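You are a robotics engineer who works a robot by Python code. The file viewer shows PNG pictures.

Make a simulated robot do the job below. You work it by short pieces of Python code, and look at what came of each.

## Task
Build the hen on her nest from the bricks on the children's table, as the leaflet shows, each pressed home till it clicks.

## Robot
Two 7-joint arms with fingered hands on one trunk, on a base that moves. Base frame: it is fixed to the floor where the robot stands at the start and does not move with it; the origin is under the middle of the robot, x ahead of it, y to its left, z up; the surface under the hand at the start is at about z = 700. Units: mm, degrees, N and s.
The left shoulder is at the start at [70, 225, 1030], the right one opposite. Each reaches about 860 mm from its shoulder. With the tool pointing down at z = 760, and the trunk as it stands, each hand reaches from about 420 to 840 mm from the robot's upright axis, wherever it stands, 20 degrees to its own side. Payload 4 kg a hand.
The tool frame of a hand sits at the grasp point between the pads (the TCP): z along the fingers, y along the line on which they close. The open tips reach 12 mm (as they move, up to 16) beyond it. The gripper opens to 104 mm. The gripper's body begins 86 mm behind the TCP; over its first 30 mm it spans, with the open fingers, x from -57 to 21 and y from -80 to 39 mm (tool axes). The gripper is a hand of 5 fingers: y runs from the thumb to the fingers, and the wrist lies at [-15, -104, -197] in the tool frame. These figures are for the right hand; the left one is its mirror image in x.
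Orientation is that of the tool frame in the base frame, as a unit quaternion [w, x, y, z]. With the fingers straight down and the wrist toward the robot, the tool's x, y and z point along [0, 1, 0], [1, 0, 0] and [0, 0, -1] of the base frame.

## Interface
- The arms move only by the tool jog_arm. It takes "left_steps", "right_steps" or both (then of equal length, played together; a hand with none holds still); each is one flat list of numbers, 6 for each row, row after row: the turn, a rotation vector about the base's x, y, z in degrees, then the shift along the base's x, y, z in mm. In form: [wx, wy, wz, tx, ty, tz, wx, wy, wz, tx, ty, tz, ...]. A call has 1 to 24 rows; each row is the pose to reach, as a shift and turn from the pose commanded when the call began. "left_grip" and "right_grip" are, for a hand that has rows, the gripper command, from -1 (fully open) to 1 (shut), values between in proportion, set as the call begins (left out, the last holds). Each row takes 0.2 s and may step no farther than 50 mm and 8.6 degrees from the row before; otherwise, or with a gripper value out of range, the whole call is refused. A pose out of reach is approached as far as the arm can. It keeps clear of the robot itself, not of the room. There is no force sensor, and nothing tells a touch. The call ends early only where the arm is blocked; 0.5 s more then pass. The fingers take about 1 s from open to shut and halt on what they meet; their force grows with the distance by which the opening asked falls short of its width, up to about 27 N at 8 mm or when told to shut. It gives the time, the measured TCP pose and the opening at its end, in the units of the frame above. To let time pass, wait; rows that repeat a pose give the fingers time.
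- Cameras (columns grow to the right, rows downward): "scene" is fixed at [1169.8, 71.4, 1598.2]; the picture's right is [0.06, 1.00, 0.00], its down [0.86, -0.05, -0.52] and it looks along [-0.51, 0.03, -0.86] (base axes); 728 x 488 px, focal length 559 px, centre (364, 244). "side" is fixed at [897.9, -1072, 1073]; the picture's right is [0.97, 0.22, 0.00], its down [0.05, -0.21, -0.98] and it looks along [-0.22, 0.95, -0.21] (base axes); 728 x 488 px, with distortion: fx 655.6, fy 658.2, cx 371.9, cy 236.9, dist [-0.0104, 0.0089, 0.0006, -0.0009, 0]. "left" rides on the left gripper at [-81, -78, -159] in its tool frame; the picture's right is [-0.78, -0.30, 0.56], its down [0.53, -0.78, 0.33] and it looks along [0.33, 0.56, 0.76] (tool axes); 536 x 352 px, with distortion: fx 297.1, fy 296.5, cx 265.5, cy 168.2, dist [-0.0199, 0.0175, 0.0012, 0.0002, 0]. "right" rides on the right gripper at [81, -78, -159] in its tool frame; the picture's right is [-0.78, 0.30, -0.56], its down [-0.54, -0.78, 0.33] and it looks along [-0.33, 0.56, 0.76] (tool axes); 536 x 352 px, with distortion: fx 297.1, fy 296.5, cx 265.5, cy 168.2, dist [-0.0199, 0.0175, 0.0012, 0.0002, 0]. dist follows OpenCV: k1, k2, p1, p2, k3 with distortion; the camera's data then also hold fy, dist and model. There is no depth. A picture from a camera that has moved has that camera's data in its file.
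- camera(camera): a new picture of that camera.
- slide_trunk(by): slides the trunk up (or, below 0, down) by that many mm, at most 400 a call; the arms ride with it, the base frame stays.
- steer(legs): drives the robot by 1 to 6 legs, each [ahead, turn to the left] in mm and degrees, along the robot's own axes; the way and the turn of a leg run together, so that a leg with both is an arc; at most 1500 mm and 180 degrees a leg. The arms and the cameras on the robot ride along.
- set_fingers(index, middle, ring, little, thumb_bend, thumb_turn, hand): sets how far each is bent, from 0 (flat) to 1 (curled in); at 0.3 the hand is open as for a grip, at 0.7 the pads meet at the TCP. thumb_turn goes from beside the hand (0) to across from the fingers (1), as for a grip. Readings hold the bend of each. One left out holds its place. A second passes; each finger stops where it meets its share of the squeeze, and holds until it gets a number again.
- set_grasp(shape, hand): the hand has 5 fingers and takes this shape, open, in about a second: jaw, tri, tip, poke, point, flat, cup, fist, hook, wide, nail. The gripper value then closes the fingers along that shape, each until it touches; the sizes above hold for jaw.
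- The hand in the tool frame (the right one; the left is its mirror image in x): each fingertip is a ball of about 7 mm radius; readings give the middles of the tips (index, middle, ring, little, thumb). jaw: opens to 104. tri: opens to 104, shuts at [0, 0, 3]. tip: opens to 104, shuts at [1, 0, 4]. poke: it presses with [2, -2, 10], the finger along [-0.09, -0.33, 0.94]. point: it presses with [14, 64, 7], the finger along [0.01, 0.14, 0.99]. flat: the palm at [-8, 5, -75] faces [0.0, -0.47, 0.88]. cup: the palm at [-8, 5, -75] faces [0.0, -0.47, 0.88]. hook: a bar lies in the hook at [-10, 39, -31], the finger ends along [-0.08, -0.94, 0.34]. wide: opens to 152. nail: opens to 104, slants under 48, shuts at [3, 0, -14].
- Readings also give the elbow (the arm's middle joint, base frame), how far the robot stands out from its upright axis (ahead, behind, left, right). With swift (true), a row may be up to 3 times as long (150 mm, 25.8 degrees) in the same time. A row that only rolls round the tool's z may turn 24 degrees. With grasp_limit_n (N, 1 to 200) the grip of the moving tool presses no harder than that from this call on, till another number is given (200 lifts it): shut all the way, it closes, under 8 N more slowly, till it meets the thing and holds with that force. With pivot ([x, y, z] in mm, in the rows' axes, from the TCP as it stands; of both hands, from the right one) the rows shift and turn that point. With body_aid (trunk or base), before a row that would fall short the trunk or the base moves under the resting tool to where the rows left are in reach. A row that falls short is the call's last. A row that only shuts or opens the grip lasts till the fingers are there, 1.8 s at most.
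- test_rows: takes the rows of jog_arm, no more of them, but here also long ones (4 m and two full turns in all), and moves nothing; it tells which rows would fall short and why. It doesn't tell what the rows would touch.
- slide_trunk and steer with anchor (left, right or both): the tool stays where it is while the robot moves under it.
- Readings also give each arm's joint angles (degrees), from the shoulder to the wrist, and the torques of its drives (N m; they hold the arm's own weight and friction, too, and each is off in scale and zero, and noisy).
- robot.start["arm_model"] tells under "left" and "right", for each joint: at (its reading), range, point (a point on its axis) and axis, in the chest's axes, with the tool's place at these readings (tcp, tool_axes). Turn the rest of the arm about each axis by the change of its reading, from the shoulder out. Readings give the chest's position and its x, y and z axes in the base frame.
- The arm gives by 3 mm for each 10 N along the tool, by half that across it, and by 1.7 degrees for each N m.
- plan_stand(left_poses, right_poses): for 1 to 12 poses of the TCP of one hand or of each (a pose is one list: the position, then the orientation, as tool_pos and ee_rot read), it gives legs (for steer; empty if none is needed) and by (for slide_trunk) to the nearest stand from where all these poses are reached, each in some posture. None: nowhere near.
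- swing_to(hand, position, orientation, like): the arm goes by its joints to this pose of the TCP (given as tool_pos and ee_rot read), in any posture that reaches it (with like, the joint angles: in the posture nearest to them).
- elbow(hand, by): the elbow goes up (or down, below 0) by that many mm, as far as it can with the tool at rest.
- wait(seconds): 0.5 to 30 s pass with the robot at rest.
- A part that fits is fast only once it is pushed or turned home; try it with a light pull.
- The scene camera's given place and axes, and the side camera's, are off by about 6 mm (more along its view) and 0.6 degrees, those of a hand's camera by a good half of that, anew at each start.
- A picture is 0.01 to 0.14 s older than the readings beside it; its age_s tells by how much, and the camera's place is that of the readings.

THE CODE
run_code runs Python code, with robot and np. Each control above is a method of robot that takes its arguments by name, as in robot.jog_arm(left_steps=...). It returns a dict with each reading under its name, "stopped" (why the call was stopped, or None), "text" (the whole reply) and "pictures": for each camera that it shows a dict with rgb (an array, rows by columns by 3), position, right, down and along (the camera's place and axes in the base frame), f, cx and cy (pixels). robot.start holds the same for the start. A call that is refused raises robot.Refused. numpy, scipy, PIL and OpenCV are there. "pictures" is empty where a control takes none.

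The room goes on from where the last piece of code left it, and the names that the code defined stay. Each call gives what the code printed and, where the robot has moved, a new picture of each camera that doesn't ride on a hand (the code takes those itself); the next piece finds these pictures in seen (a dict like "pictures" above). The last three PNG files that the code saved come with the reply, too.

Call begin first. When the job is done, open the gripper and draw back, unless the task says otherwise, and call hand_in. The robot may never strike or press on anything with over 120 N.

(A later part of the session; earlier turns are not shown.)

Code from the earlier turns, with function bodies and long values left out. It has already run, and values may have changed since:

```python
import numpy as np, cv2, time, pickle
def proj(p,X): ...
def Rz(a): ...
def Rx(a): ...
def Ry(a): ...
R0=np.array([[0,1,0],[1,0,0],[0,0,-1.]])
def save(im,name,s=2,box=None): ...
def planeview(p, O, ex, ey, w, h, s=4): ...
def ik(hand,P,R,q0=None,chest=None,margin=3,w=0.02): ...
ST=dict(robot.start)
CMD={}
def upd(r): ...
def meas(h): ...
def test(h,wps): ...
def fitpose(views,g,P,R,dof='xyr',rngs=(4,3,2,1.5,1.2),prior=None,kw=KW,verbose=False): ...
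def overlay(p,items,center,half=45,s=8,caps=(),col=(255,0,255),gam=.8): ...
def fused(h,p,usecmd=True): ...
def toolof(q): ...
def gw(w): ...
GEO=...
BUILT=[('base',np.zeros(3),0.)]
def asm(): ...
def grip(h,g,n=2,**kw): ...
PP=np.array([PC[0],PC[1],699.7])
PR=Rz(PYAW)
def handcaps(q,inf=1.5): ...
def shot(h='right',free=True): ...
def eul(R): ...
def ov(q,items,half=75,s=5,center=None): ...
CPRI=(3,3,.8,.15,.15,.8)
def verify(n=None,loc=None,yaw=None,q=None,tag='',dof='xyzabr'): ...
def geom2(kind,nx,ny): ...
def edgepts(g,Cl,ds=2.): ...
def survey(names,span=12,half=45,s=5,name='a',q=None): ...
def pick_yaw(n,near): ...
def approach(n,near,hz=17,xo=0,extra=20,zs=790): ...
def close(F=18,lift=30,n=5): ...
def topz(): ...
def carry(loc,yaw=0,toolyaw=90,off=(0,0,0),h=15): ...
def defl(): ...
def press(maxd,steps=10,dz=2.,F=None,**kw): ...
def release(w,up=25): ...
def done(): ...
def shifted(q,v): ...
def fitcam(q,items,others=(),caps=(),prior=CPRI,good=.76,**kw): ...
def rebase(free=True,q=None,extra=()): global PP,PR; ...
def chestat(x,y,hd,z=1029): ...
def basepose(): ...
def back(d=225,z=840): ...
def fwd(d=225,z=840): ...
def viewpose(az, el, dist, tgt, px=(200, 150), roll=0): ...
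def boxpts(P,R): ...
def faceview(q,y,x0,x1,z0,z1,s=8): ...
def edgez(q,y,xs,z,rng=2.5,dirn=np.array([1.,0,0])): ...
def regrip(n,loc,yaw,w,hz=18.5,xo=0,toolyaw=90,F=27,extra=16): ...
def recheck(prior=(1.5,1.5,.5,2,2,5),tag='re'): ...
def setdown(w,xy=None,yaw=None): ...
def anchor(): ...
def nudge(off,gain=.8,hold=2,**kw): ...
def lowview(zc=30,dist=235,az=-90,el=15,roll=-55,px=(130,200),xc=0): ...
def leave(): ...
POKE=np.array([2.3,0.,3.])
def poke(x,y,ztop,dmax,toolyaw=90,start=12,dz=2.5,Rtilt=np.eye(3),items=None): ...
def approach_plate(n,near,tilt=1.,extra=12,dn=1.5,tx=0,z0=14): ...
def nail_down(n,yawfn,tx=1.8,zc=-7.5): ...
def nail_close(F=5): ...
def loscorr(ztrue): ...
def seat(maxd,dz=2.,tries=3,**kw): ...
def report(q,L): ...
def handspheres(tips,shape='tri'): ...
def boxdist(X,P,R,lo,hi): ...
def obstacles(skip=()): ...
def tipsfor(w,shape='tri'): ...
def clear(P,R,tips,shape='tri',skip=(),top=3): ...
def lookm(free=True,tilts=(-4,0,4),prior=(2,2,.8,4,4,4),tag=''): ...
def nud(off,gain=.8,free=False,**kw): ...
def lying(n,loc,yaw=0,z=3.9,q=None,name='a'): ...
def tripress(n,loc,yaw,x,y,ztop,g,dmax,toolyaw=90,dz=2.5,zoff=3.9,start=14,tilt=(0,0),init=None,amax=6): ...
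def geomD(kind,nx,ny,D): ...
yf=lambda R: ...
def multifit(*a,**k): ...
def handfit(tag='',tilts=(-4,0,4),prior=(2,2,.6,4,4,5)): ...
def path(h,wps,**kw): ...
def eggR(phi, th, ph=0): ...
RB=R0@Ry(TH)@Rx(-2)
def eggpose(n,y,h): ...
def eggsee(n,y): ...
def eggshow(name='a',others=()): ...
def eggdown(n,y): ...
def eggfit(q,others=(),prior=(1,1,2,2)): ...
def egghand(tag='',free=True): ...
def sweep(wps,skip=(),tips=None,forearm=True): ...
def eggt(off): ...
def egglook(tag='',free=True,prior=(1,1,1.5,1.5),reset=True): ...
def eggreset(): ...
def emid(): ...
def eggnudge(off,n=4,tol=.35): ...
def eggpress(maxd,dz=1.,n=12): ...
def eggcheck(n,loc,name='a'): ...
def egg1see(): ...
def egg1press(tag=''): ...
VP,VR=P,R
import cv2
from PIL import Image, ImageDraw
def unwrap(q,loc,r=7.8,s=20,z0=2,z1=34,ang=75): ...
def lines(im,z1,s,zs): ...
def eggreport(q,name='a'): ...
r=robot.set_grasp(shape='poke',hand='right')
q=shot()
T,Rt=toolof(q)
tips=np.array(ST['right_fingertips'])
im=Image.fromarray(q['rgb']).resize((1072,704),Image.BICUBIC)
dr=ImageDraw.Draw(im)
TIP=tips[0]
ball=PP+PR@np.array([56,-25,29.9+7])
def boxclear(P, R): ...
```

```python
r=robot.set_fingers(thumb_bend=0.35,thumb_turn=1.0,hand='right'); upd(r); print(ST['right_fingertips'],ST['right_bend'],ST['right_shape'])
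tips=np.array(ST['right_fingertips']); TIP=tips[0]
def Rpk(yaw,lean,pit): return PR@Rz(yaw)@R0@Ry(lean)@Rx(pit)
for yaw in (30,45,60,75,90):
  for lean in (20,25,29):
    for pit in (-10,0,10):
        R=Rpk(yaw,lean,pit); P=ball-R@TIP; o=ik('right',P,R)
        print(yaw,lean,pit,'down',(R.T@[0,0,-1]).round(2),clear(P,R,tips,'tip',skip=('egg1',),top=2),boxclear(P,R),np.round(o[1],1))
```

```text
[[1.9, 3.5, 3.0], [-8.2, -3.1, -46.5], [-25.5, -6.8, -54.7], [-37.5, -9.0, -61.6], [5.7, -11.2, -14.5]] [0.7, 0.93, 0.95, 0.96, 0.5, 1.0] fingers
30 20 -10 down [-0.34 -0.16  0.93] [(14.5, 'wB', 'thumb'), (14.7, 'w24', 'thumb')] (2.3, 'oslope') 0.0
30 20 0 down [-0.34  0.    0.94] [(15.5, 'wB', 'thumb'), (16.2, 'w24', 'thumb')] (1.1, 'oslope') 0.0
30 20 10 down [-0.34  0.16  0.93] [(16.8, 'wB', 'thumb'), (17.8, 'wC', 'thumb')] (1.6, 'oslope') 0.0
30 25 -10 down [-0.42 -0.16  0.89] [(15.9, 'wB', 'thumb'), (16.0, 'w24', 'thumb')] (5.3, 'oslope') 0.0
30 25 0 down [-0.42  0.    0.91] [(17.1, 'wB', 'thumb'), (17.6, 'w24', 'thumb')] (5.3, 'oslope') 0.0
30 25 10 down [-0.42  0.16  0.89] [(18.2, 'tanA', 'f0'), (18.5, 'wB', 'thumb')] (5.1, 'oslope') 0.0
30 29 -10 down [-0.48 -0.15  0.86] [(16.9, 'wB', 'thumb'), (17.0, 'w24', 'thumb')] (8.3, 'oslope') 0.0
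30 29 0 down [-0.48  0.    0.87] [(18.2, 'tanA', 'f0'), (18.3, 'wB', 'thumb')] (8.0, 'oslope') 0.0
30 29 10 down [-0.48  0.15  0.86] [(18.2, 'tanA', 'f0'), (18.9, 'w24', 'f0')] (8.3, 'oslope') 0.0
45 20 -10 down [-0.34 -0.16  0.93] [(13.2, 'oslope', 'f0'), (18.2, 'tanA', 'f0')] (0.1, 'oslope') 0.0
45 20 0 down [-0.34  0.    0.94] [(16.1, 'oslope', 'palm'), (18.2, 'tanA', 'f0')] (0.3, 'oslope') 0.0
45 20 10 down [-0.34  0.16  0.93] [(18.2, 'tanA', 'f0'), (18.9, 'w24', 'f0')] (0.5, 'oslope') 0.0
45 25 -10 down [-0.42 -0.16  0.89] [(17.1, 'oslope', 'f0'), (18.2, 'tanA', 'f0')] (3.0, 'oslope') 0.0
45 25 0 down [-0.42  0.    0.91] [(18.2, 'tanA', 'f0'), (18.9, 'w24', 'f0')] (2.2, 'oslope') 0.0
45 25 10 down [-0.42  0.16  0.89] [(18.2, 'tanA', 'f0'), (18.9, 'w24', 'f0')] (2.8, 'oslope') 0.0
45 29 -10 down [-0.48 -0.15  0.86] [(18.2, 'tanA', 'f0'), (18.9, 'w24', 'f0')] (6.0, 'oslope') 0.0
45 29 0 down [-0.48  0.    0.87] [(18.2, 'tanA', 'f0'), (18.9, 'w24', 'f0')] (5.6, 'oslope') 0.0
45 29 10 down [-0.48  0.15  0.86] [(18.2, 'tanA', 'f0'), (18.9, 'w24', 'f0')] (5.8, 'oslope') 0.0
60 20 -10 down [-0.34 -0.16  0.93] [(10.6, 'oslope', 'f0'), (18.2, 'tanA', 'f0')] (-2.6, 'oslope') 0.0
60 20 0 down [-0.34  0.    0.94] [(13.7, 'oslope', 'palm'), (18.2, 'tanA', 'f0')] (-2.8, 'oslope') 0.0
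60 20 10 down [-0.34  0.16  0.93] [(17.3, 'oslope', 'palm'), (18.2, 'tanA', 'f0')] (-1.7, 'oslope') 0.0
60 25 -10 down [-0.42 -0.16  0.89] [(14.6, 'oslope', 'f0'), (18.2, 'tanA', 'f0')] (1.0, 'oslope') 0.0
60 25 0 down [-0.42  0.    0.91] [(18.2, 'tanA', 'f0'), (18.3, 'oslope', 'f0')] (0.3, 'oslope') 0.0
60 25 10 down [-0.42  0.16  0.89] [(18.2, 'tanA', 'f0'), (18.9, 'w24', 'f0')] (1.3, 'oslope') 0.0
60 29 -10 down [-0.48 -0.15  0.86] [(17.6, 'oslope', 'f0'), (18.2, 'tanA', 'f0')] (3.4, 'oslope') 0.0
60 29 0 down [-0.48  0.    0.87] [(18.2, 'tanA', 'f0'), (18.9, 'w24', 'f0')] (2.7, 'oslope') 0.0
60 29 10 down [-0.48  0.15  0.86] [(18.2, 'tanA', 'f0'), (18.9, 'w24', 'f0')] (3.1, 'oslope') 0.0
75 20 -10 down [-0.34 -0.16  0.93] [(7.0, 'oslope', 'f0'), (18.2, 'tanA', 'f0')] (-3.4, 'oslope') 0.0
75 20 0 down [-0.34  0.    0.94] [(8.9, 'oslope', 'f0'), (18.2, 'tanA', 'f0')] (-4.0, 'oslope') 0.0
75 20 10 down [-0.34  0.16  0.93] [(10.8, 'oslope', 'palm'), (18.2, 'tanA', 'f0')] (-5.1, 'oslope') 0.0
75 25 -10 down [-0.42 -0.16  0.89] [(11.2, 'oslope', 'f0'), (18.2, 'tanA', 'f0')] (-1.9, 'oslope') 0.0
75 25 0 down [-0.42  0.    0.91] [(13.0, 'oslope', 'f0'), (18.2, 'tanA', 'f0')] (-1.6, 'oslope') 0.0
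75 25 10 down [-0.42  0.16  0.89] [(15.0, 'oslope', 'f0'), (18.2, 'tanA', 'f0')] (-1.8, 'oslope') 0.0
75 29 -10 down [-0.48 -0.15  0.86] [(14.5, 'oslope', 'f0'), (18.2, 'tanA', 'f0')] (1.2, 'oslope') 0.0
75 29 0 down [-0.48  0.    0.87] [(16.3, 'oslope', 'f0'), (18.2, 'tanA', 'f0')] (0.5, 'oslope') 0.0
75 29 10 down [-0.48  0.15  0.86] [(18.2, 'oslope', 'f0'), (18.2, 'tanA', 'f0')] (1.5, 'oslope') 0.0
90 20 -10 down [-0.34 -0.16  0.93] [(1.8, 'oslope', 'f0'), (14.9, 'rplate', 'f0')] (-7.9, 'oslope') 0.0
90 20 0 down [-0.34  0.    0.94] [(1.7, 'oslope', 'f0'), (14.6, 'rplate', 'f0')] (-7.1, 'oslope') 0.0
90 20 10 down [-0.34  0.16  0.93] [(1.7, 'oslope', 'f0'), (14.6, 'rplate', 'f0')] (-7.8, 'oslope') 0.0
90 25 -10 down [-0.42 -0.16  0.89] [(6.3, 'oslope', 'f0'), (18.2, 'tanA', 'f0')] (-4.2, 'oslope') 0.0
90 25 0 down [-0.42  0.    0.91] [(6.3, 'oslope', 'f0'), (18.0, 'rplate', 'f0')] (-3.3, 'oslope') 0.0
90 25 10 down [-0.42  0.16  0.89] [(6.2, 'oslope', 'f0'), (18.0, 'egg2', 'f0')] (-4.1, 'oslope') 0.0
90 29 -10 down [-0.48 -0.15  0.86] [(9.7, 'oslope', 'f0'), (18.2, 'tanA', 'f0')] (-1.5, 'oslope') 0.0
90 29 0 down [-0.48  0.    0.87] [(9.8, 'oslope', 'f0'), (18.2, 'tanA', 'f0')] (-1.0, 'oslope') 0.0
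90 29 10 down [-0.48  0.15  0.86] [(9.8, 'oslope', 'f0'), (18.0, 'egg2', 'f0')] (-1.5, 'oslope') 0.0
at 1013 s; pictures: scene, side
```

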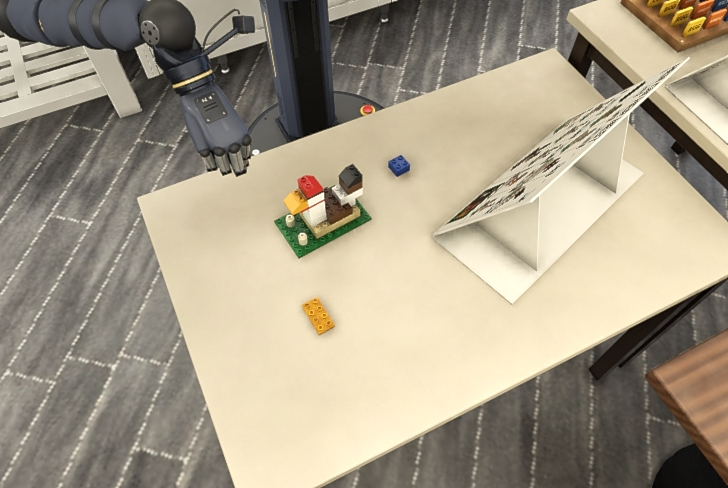

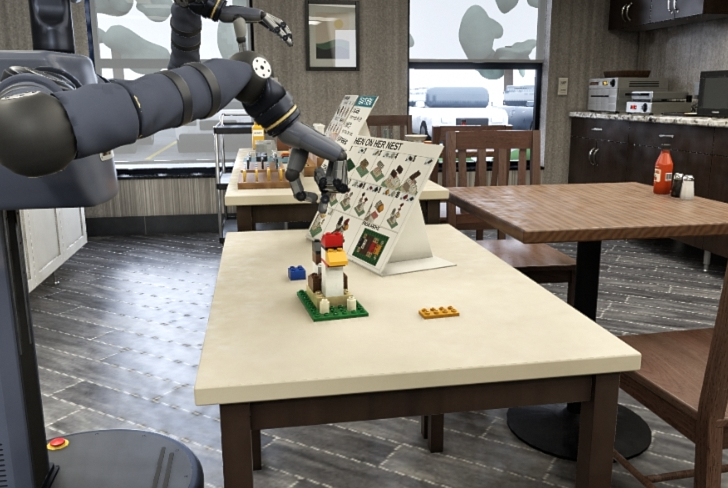

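```python
r=robot.wait(seconds=1); upd(r); print(ST['right_fingertips'],ST['right_bend'],ST['right_shape'])
tips=np.array(ST['right_fingertips']); TIP=tips[0]
RK=Rpk(45,23,5); PK=ball-RK@TIP
out=PR@np.array([30,-30,0.])
wps=[(PK+out+[0,0,150],RK),(PK+out+[0,0,50],RK),(PK+out*.3+[0,0,22],RK),(PK+[0,0,12],RK)]
print(sweep(wps,skip=('egg1',)),clear(PK,RK,tips,'tip',skip=('egg1',),top=4),boxclear(PK,RK))
print(test('right',wps))
```

```text
[[1.9, 3.5, 3.0], [-8.2, -3.1, -46.5], [-25.5, -6.8, -54.7], [-37.5, -9.0, -61.6], [3.9, -23.9, 0.9]] [0.7, 0.93, 0.95, 0.96, 0.55, 0.99] fingers
worst [(17.7, 'oslope', 'f0', [569.0, -44.0, 750.0]), (18.0, 'oslope', 'f0', [567.0, -51.0, 755.0])] forearm 118 ikerr 0.0
(17.7, np.float64(118.44055896681357)) [(10.8, 'tanA', 'thumb'), (18.9, 'w24', 'f0'), (19.2, 'base', 'f0'), (20.1, 'wB', 'f0')] (1.2, 'oslope')
every row is in reach
right fingertips at the last pose, as now bent (base frame): [[573.0, -41.0, 747.0], [563.0, -70.0, 790.0], [555.0, -86.0, 791.0], [550.0, -99.0, 792.0], [547.0, -34.0, 753.0]]
at 1014 s; pictures: scene, side
```

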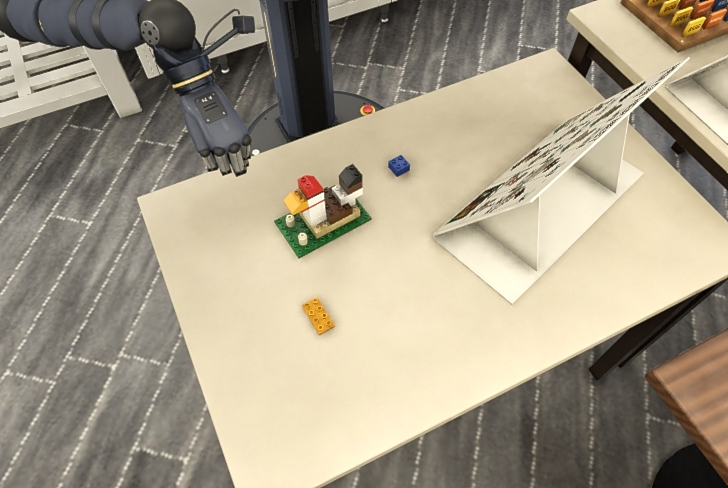

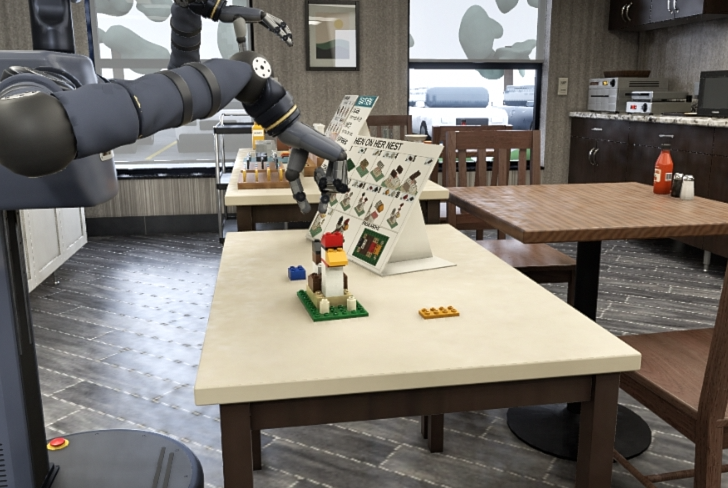

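```python
r=robot.wait(seconds=2); upd(r); print(ST['right_fingertips'],ST['right_bend'],ST['right_shape'])
tips=np.array(ST['right_fingertips']); TIP=tips[0]; PK=ball-RK@TIP
wps=[(PK+out+[0,0,150],RK),(PK+out+[0,0,50],RK),(PK+out*.3+[0,0,22],RK),(PK+[0,0,12],RK)]
s=sweep(wps,skip=('egg1',)); c=clear(PK,RK,tips,'tip',skip=('egg1',),top=4); print(s,c)
assert s[0]>12 and c[0][0]>9
r=path('right',wps,quiet=True); print(r['stopped'])
def pk(tag='',free=True,show=False):
    q=shot(free=free); it=(GEO['egg1'],PP+PR@np.array([56,-24,6.4]),PR); A=[a for a,b in zip(asm(),BUILT) if b[0]!='egg1']; caps=handcaps(q)
    q,info=fitcam(q,A,[it],caps,prior=CPRI,good=.7); T,Rt=toolof(q); t=np.array(ST['right_fingertips'][0])
    b=PR.T@(T+Rt@t-PP)-[56,-24,36.9]
    P,R,i=fitpose([(q,A,handcaps(q,.8))],*it,'xy',rngs=(3,2,1.3))
    Pm,Rm=meas('right')
    print(tag,'ball',b,'egg',(PR.T@(P-PP)-[56,-24,6.4])[:2],'inl %.2f/%d'%(i['inl'],i['n']),'meas-cmd',PR.T@(Pm-CMD['right'][0]),'tip',t,'cam',info['d'][[0,1,2,5]],'%.2f'%info['inl'])
    if show: save(np.hstack([ov(q,[it]+A,half=42,s=10),overlay(q,[],it[1]+[0,0,15],42,10)]),'a',1); save(q['rgb'],'b',2)
    return b,q
b,q=pk(show=True)
```

```text
[[1.9, 3.5, 3.0], [-8.2, -3.1, -46.5], [-25.5, -6.8, -54.7], [-37.5, -9.0, -61.6], [0.1, -52.6, 2.3]] [0.7, 0.93, 0.95, 0.96, 0.36, 0.98] fingers
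worst [(17.7, 'oslope', 'f0', [569.0, -44.0, 750.0]), (18.0, 'oslope', 'f0', [567.0, -51.0, 755.0])] forearm 118 ikerr 0.0
(17.7, np.float64(118.44055896681357)) [(18.2, 'tanA', 'f0'), (18.9, 'w24', 'f0'), (19.2, 'base', 'f0'), (20.1, 'wB', 'f0')]
None
 ball [-0.13 -1.14 11.07] egg [-0.05 -0.14] inl 0.80/50 meas-cmd [-0.13  0.39 -0.93] tip [1.9 3.5 3. ] cam [-0.56 -0.58 -0.2  -0.36] 0.73
at 1019 s; pictures: scene, side, a.png, b.png
```

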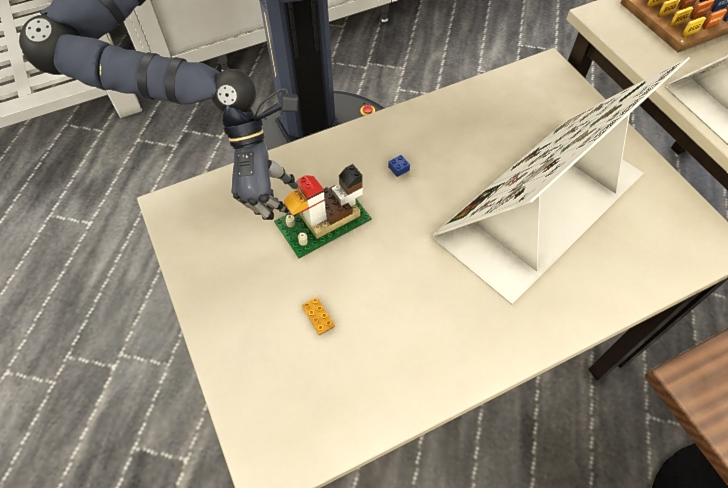

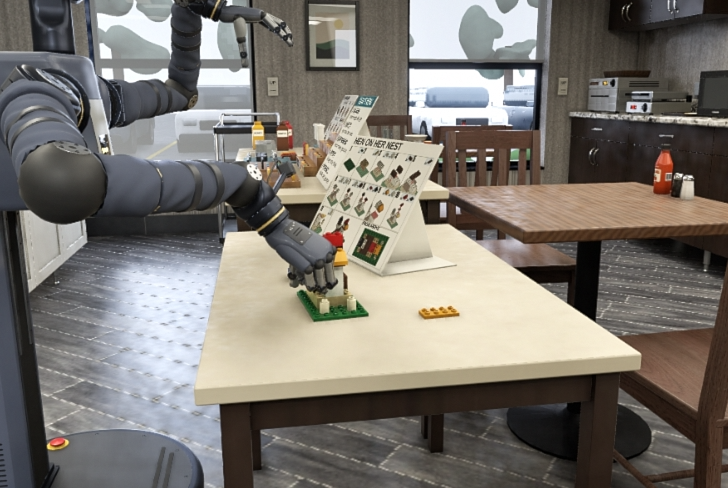

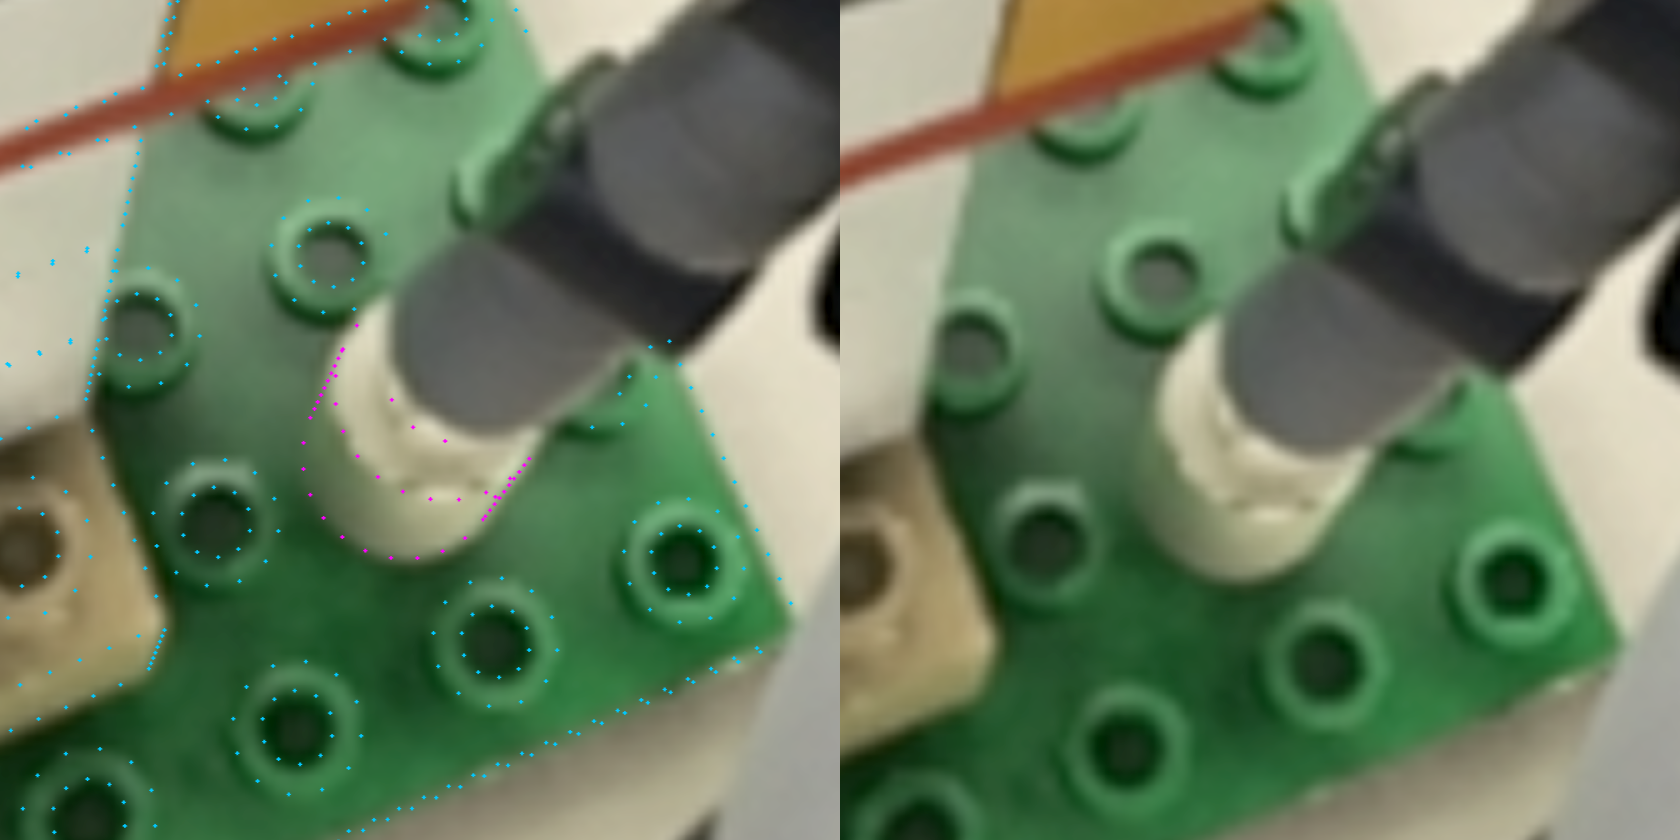

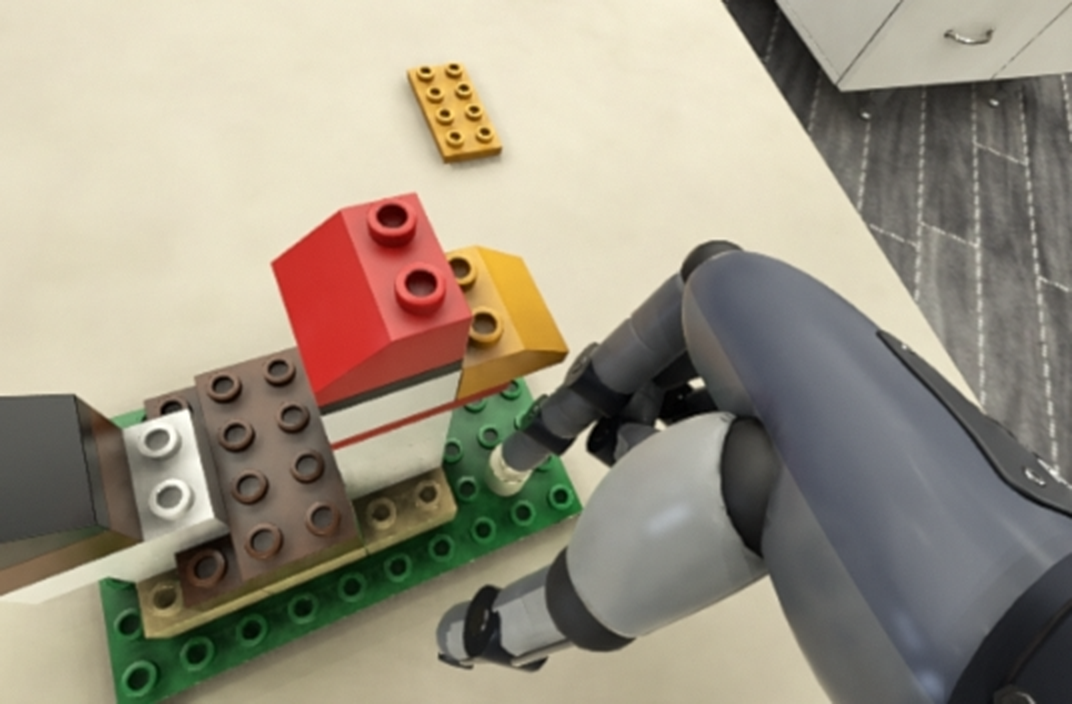

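```python
def mv(d,hold=1): 
    r=path('right',[(CMD['right'][0]+PR@np.array(d,float),None)],quiet=True,hold=hold,step=5); 
    if r['stopped']: print('STOP',r['stopped'])
mv([-b[0],-1-b[1],2.0-b[2]]); b,q=pk('2mm')
C0=CMD['right'][0]+PR@np.array([-b[0],-1-b[1],-b[2]])  # command at first touch
mv(PR.T@(C0-CMD['right'][0])); b,q=pk('touch',free=False)
for k in range(2):
    mv([0,0,-1.5]); b,q=pk('in %.1f'%(C0[2]-CMD['right'][0][2]),free=False,show=(k==1))
print(ST['right_joint torques'])
```

```text
2mm ball [-1.22 -1.93  1.85] egg [-0.39 -0.45] inl 0.65/34 meas-cmd [ 0.46 -0.39  0.14] tip [1.9 2.3 4.1] cam [-0.89 -0.41  0.1  -0.36] 0.71
touch ball [-1.09 -1.54  1.63] egg [-0.3  -0.35] inl 0.79/38 meas-cmd [-0.43  0.1   1.9 ] tip [2.1 1.3 3.9] cam [-0.84 -1.06 -0.59 -0.36] 0.72
in 1.5 ball [-1.7  -2.95  1.94] egg [-0.07 -0.19] inl 0.83/29 meas-cmd [0.19 0.78 1.2 ] tip [ 2.5 -0.9  3.1] cam [-0.87 -1.5   0.39 -0.43] 0.71
in 3.0 ball [-1.23 -1.74  1.39] egg [-0.12 -0.49] inl 0.83/36 meas-cmd [1.15 0.24 3.  ] tip [ 2.9 -0.5  3.5] cam [-0.53 -0.29 -0.37 -0.44] 0.71
[5.6, 4.37, 4.61, 3.03, -0.01, 0.05, -0.19]
at 1021 s; pictures: scene, side, a.png, b.png
```

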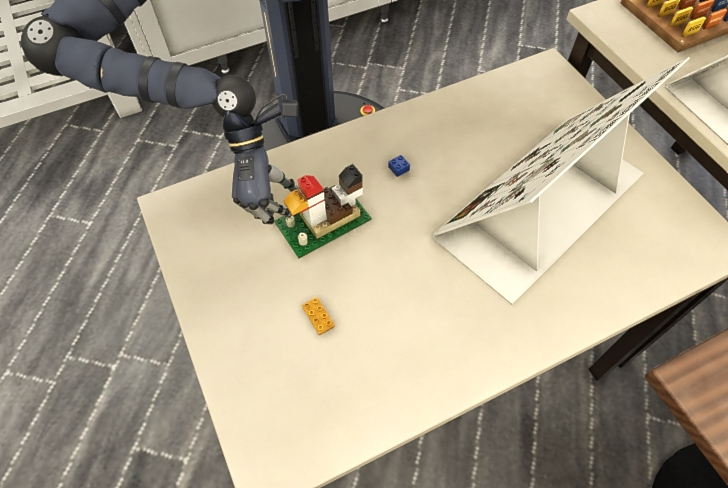

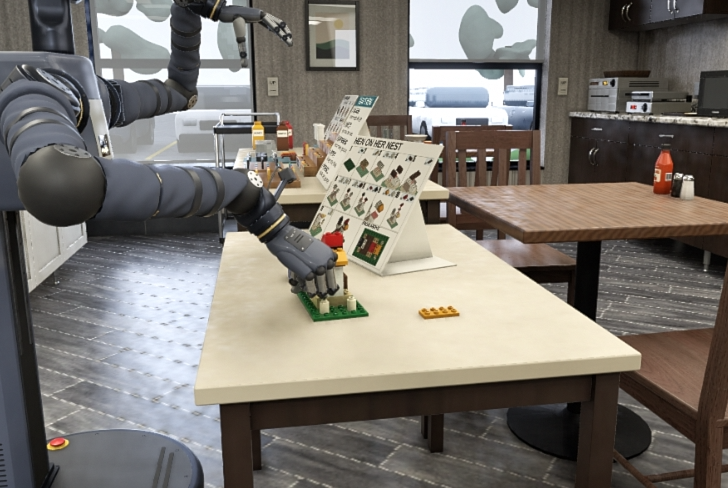

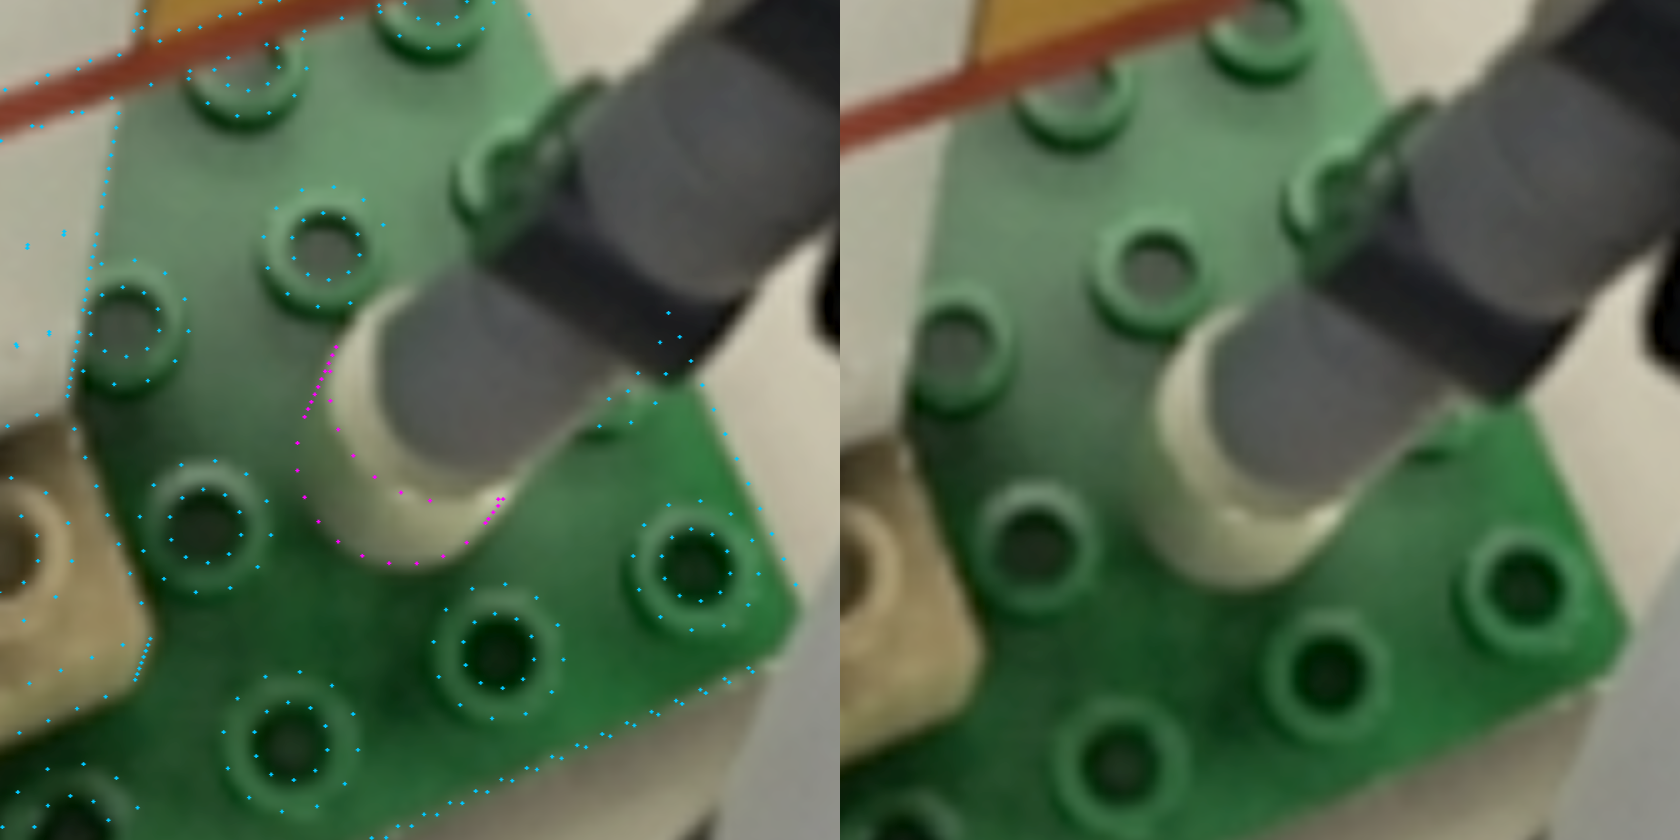

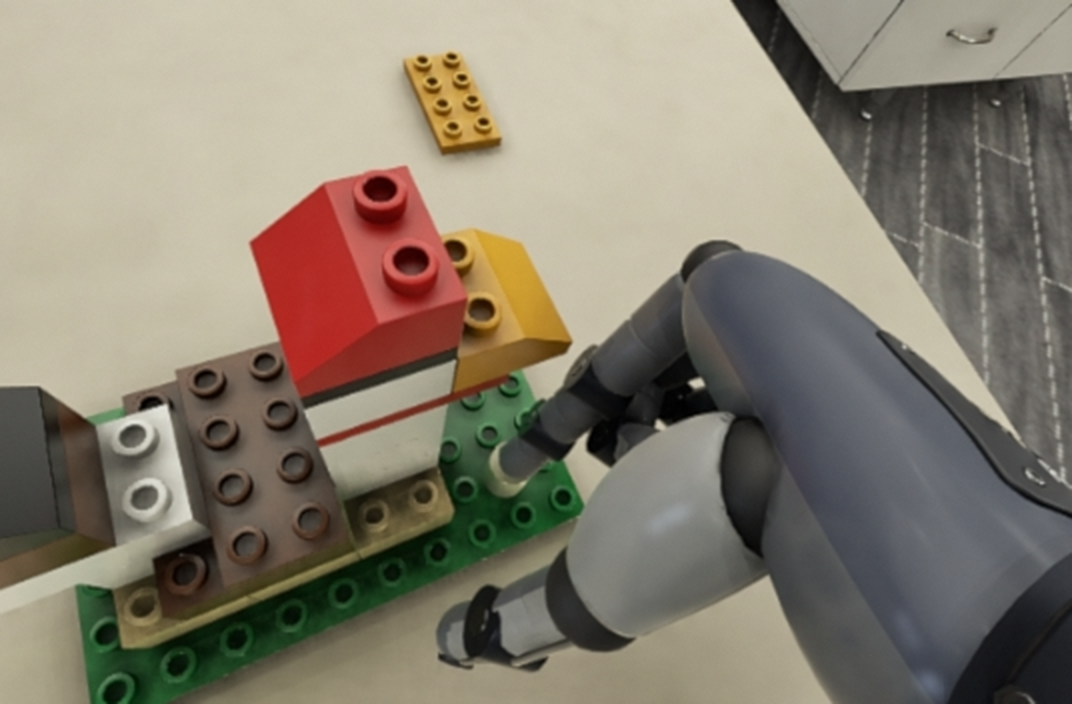

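```python
TR=[CMD['right'][0].copy()]
for k in range(2):
    mv([0.7,0.6,-1.2],hold=2); TR.append(CMD['right'][0].copy()); b,q=pk('in %.1f'%(C0[2]-CMD['right'][0][2]),free=False,show=(k==1)); print('  arm defl',PR.T@(toolof(q)[0]-CMD['right'][0]))
    if np.hypot(b[0],b[1])>3.5: break
print(ST['right_joint torques'])
```

```text
in 4.2 ball [-0.83 -1.62  2.01] egg [-0.18 -0.51] inl 0.82/38 meas-cmd [1.11 1.22 3.9 ] tip [ 3.4 -1.2  2.6] cam [-0.86 -1.09  0.18 -0.35] 0.72
  arm defl [ 1.27 -0.13  4.04]
in 5.4 ball [ 0.34 -2.14  2.11] egg [-0.   -0.11] inl 0.76/38 meas-cmd [2.38 0.65 4.9 ] tip [ 3.  -2.6  1.4] cam [-0.54 -0.12 -0.47 -0.37] 0.71
  arm defl [2.03 0.3  4.3 ]
[4.48, 4.01, 3.33, 3.31, 0.26, 0.09, -0.23]
at 1023 s; pictures: scene, side, a.png, b.png
```

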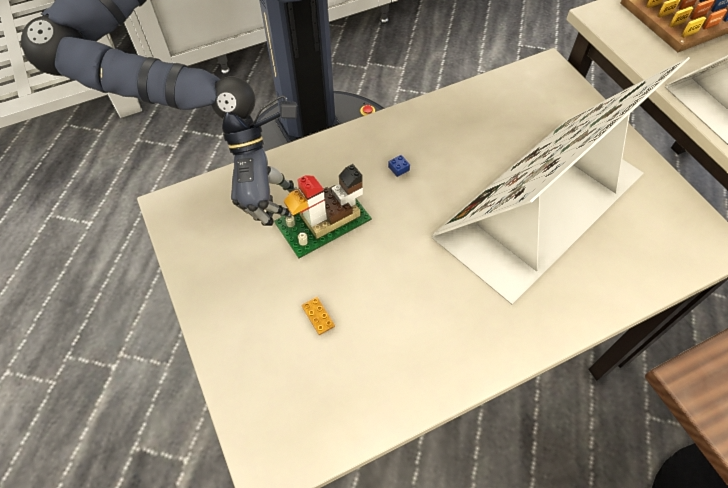

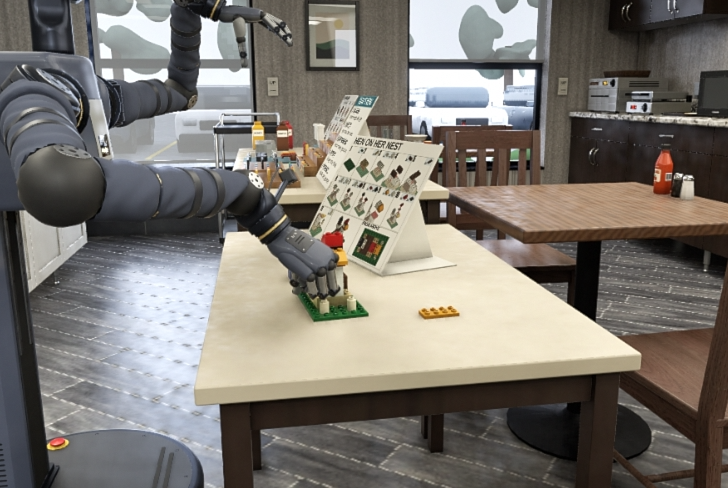

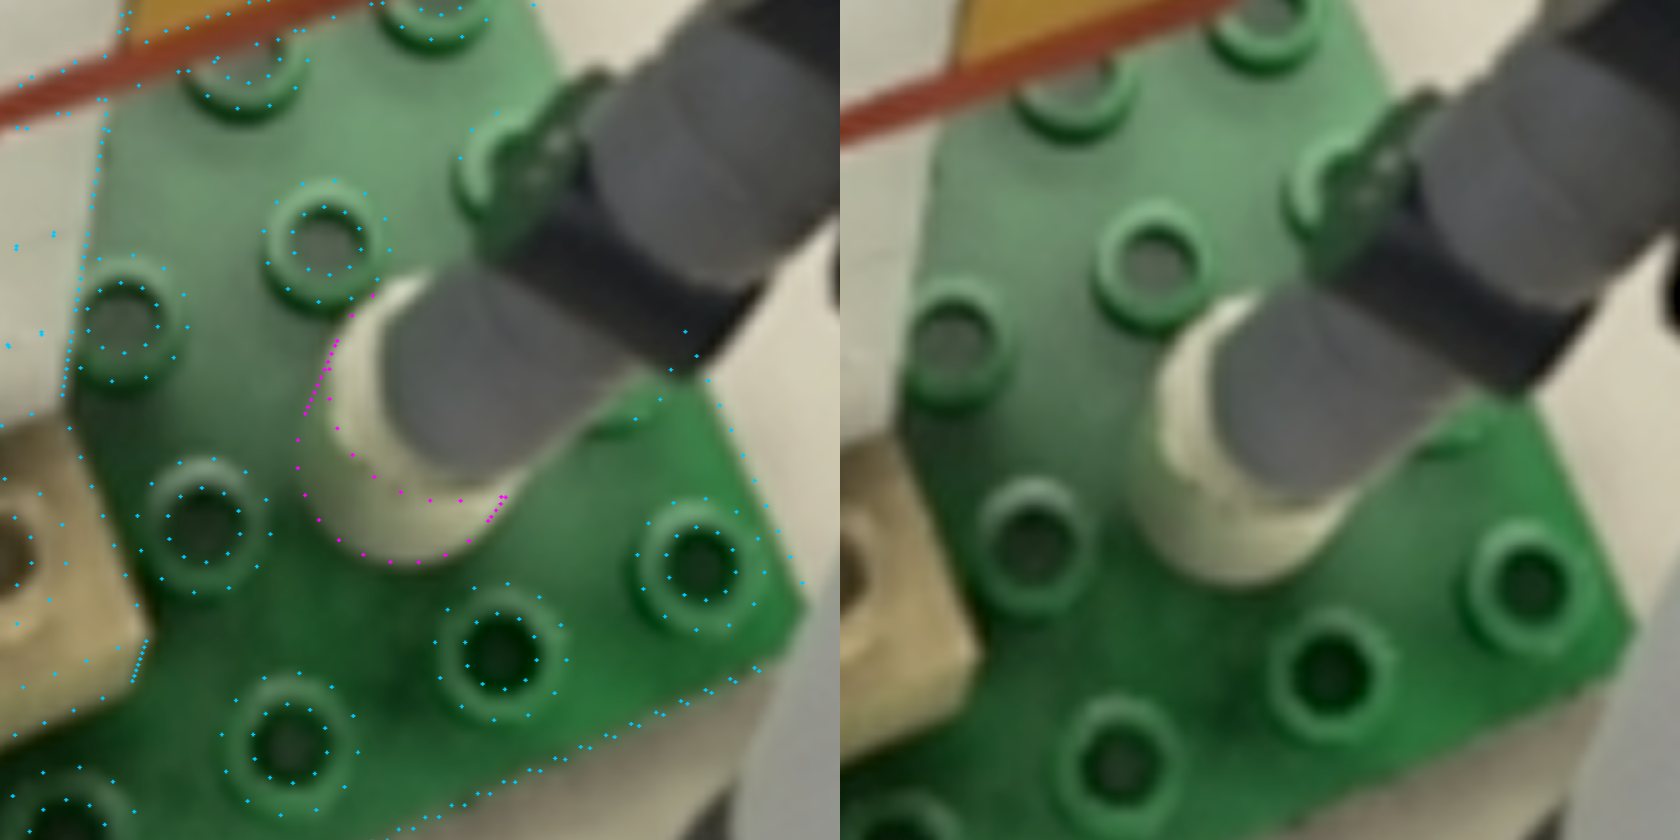

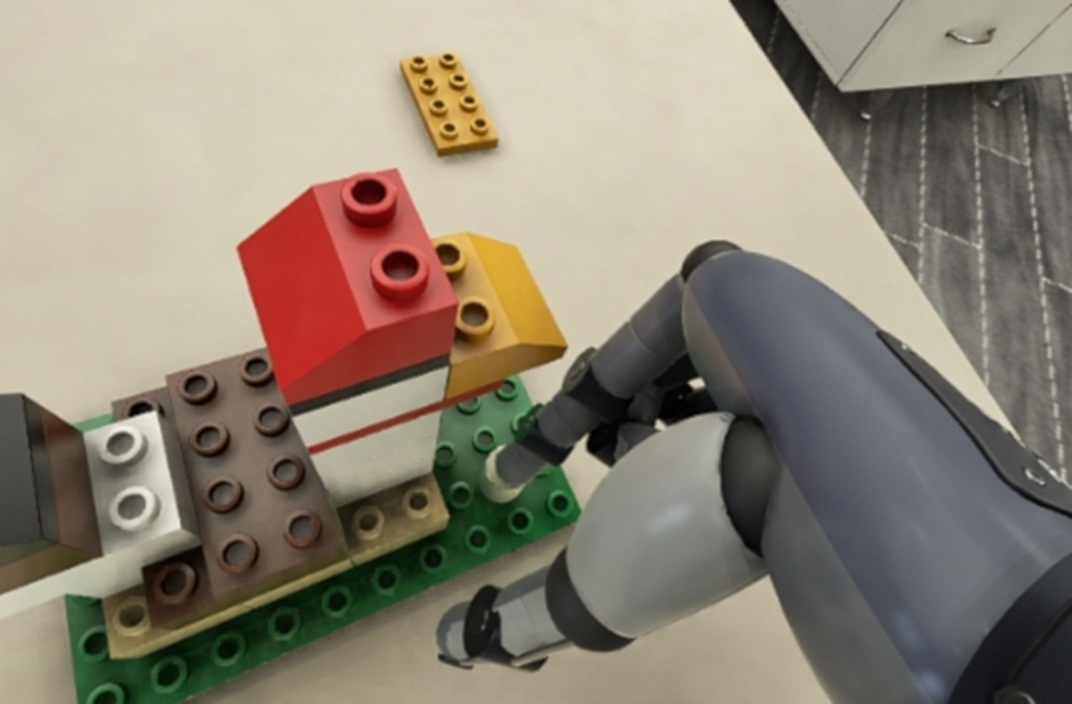

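```python
wps=[(TR[1],None),(TR[0],None),(C0,None),(C0+[0,0,3],None),(C0+[0,0,12],None)]
r=path('right',wps,quiet=True,step=2,hold=2); print(r['stopped'])
b,q=pk('free',show=False)
r=path('right',[(PK+out*.3+[0,0,22],RK),(PK+out*.7+[0,0,35],RK)],quiet=True,hold=2); print(r['stopped'])
q=eggcheck('egg1',np.array([56,-24,6.4]),'a')
```

```text
None
free ball [-3.71 -3.84 14.87] egg [-0.1  -0.44] inl 0.89/35 meas-cmd [0.73 0.1  0.36] tip [ 3.5 -2.2  1.9] cam [-1.1   0.15 -0.43 -0.33] 0.73
None
z [ 0.   0.  -0.6] [-0.  0.] inl 0.88/60
xy [ 0.07 -0.28 -0.  ] [-0.  0.] inl 0.95/74
xyab [ 0.22 -0.14  0.  ] [ 0.4 -0.5] inl 0.93/73
zab [0.08 0.33 0.5 ] [ 1.95 -0.46] inl 0.84/74
at 1027 s; pictures: scene, side, a.png
```

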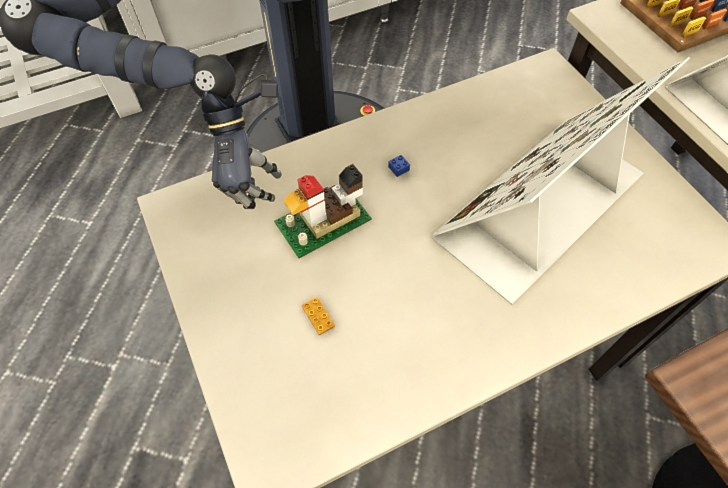

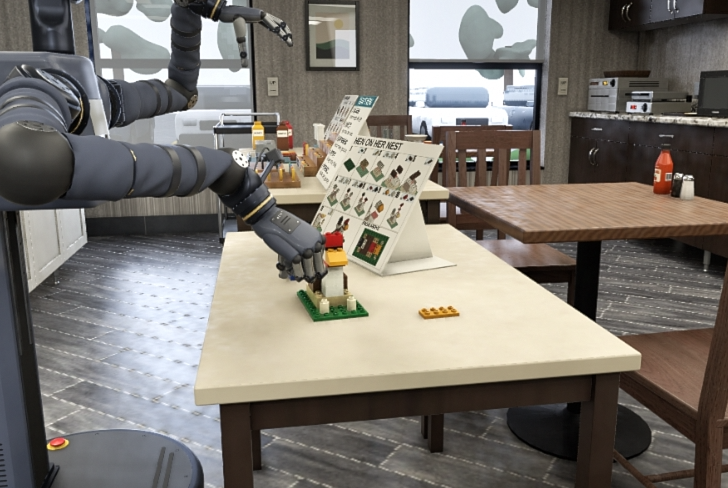

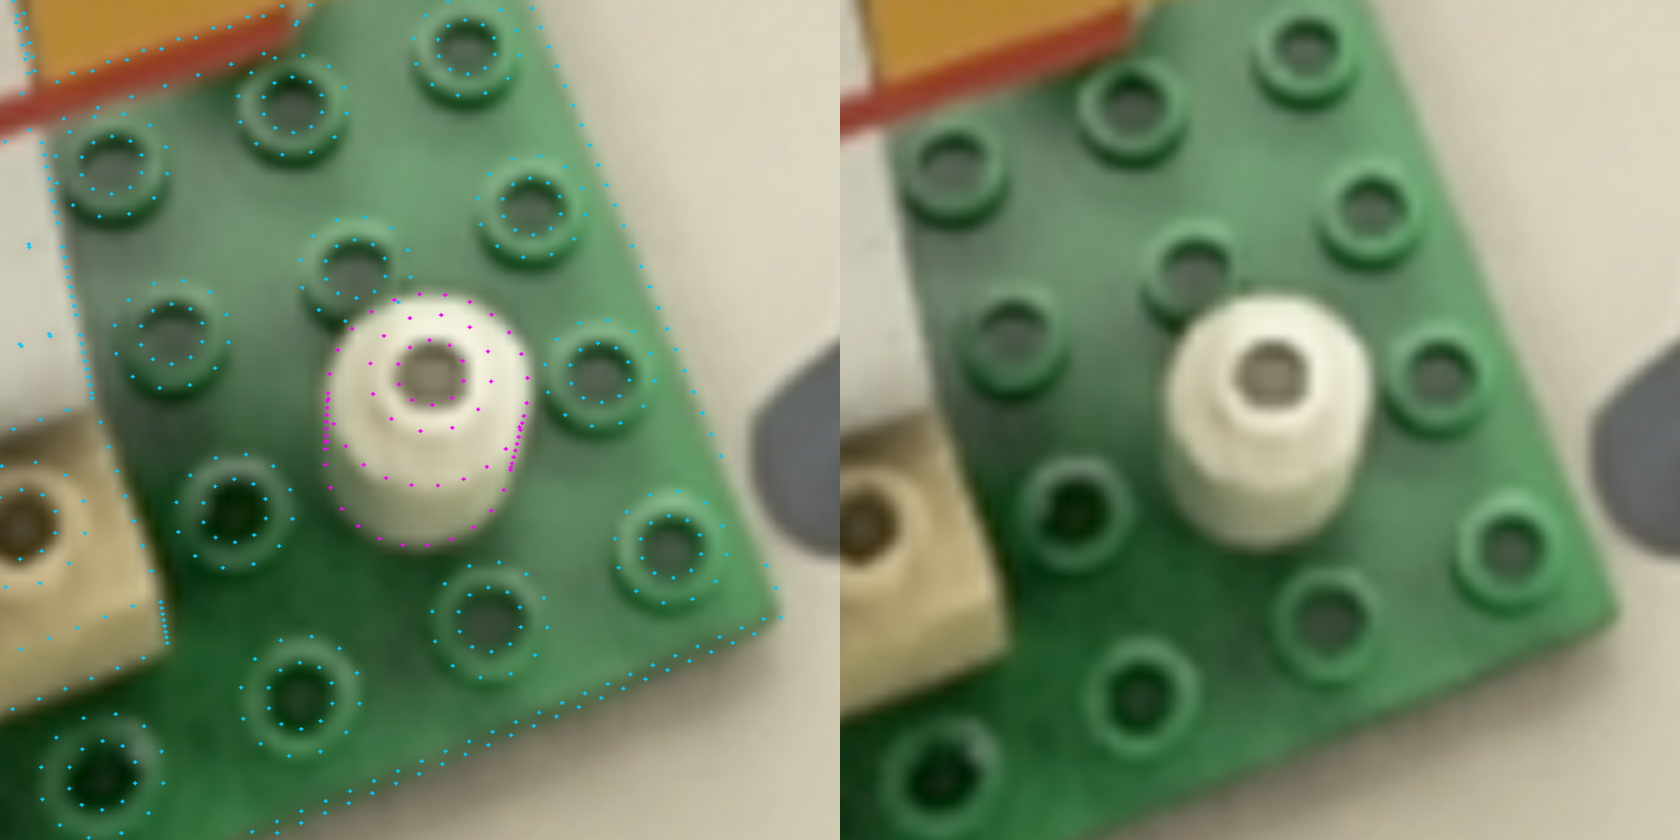

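```python
wps=[(PK+out+[0,0,50],RK),(PK+out+[0,0,160],RK),(np.array([590,-100,905.]),Rz(30)@R0)]
print(sweep(wps,tips=np.array(ST['right_fingertips'])))
r=path('right',wps,quiet=True); print(r['stopped'])
r=robot.set_grasp(shape='tip',hand='right'); upd(r)
r=grip('right',gw(27),n=8); print(ST['right_fingertips'],ST['right_shape'],ST['right_width'])
wps=[(np.array([VP[0],VP[1],905.]),Rz(30)@R0),(np.array([VP[0],VP[1],905.]),VR),(VP,VR)]
s=sweep(wps); print(s); assert s[0]>30 and s[1]>25
r=path('right',wps,quiet=True,hold=2); print(r['stopped'],meas('right')[0])
q=eggcheck('egg1',np.array([56,-24,6.4]),'c'); eggreport(q)
```

```text
worst [(32.2, 'oslope', 'f0', [560.0, -79.0, 781.0]), (38.3, 'oslope', 'f0', [558.0, -85.0, 788.0])] forearm 162 ikerr 0.0
(32.2, np.float64(161.56005585663823))
None
[[0.0, 20.0, 3.4], [-8.0, -3.2, -48.4], [-25.5, -6.8, -54.7], [-35.6, -8.0, -61.8], [0.0, -20.7, 2.6]] tip 27.0
worst [(43.0, 'oslope', 'f0', [685.0, -32.0, 763.0]), (45.9, 'oslope', 'f0', [685.0, -32.0, 778.0])] forearm 30 ikerr 0.0
(43.0, np.float64(29.61017304525285))
None [684.4 -31.6 764.9]
z [ 0.    0.   -0.18] [-0.  0.] inl 0.71/56
xy [ 1.38 -0.66 -0.  ] [-0.  0.] inl 0.75/67
xyab [ 0.37 -0.22  0.  ] [0.65 1.13] inl 0.81/62
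zab [ 0.38 -0.2   0.17] [-1.22 -2.25] inl 0.59/64
egg1 rim, bottom [(np.float64(-0.35), np.float64(-1.15)), (np.float64(-0.25), np.float64(0.65)), (np.float64(-0.25), np.float64(2.5))]
egg2 rim, bottom [(np.float64(-0.1), np.float64(-1.1)), (np.float64(-0.25), np.float64(-0.45)), (np.float64(-0.15), np.float64(2.1))]
tan side top med 0.52 [ 1.   1.1 -0.6  0.5  0.4  0.4  0.5  0.6  0.5  0.6  0.7] 27
at 1038 s; pictures: scene, side, c.png, a.png, a2.png
```

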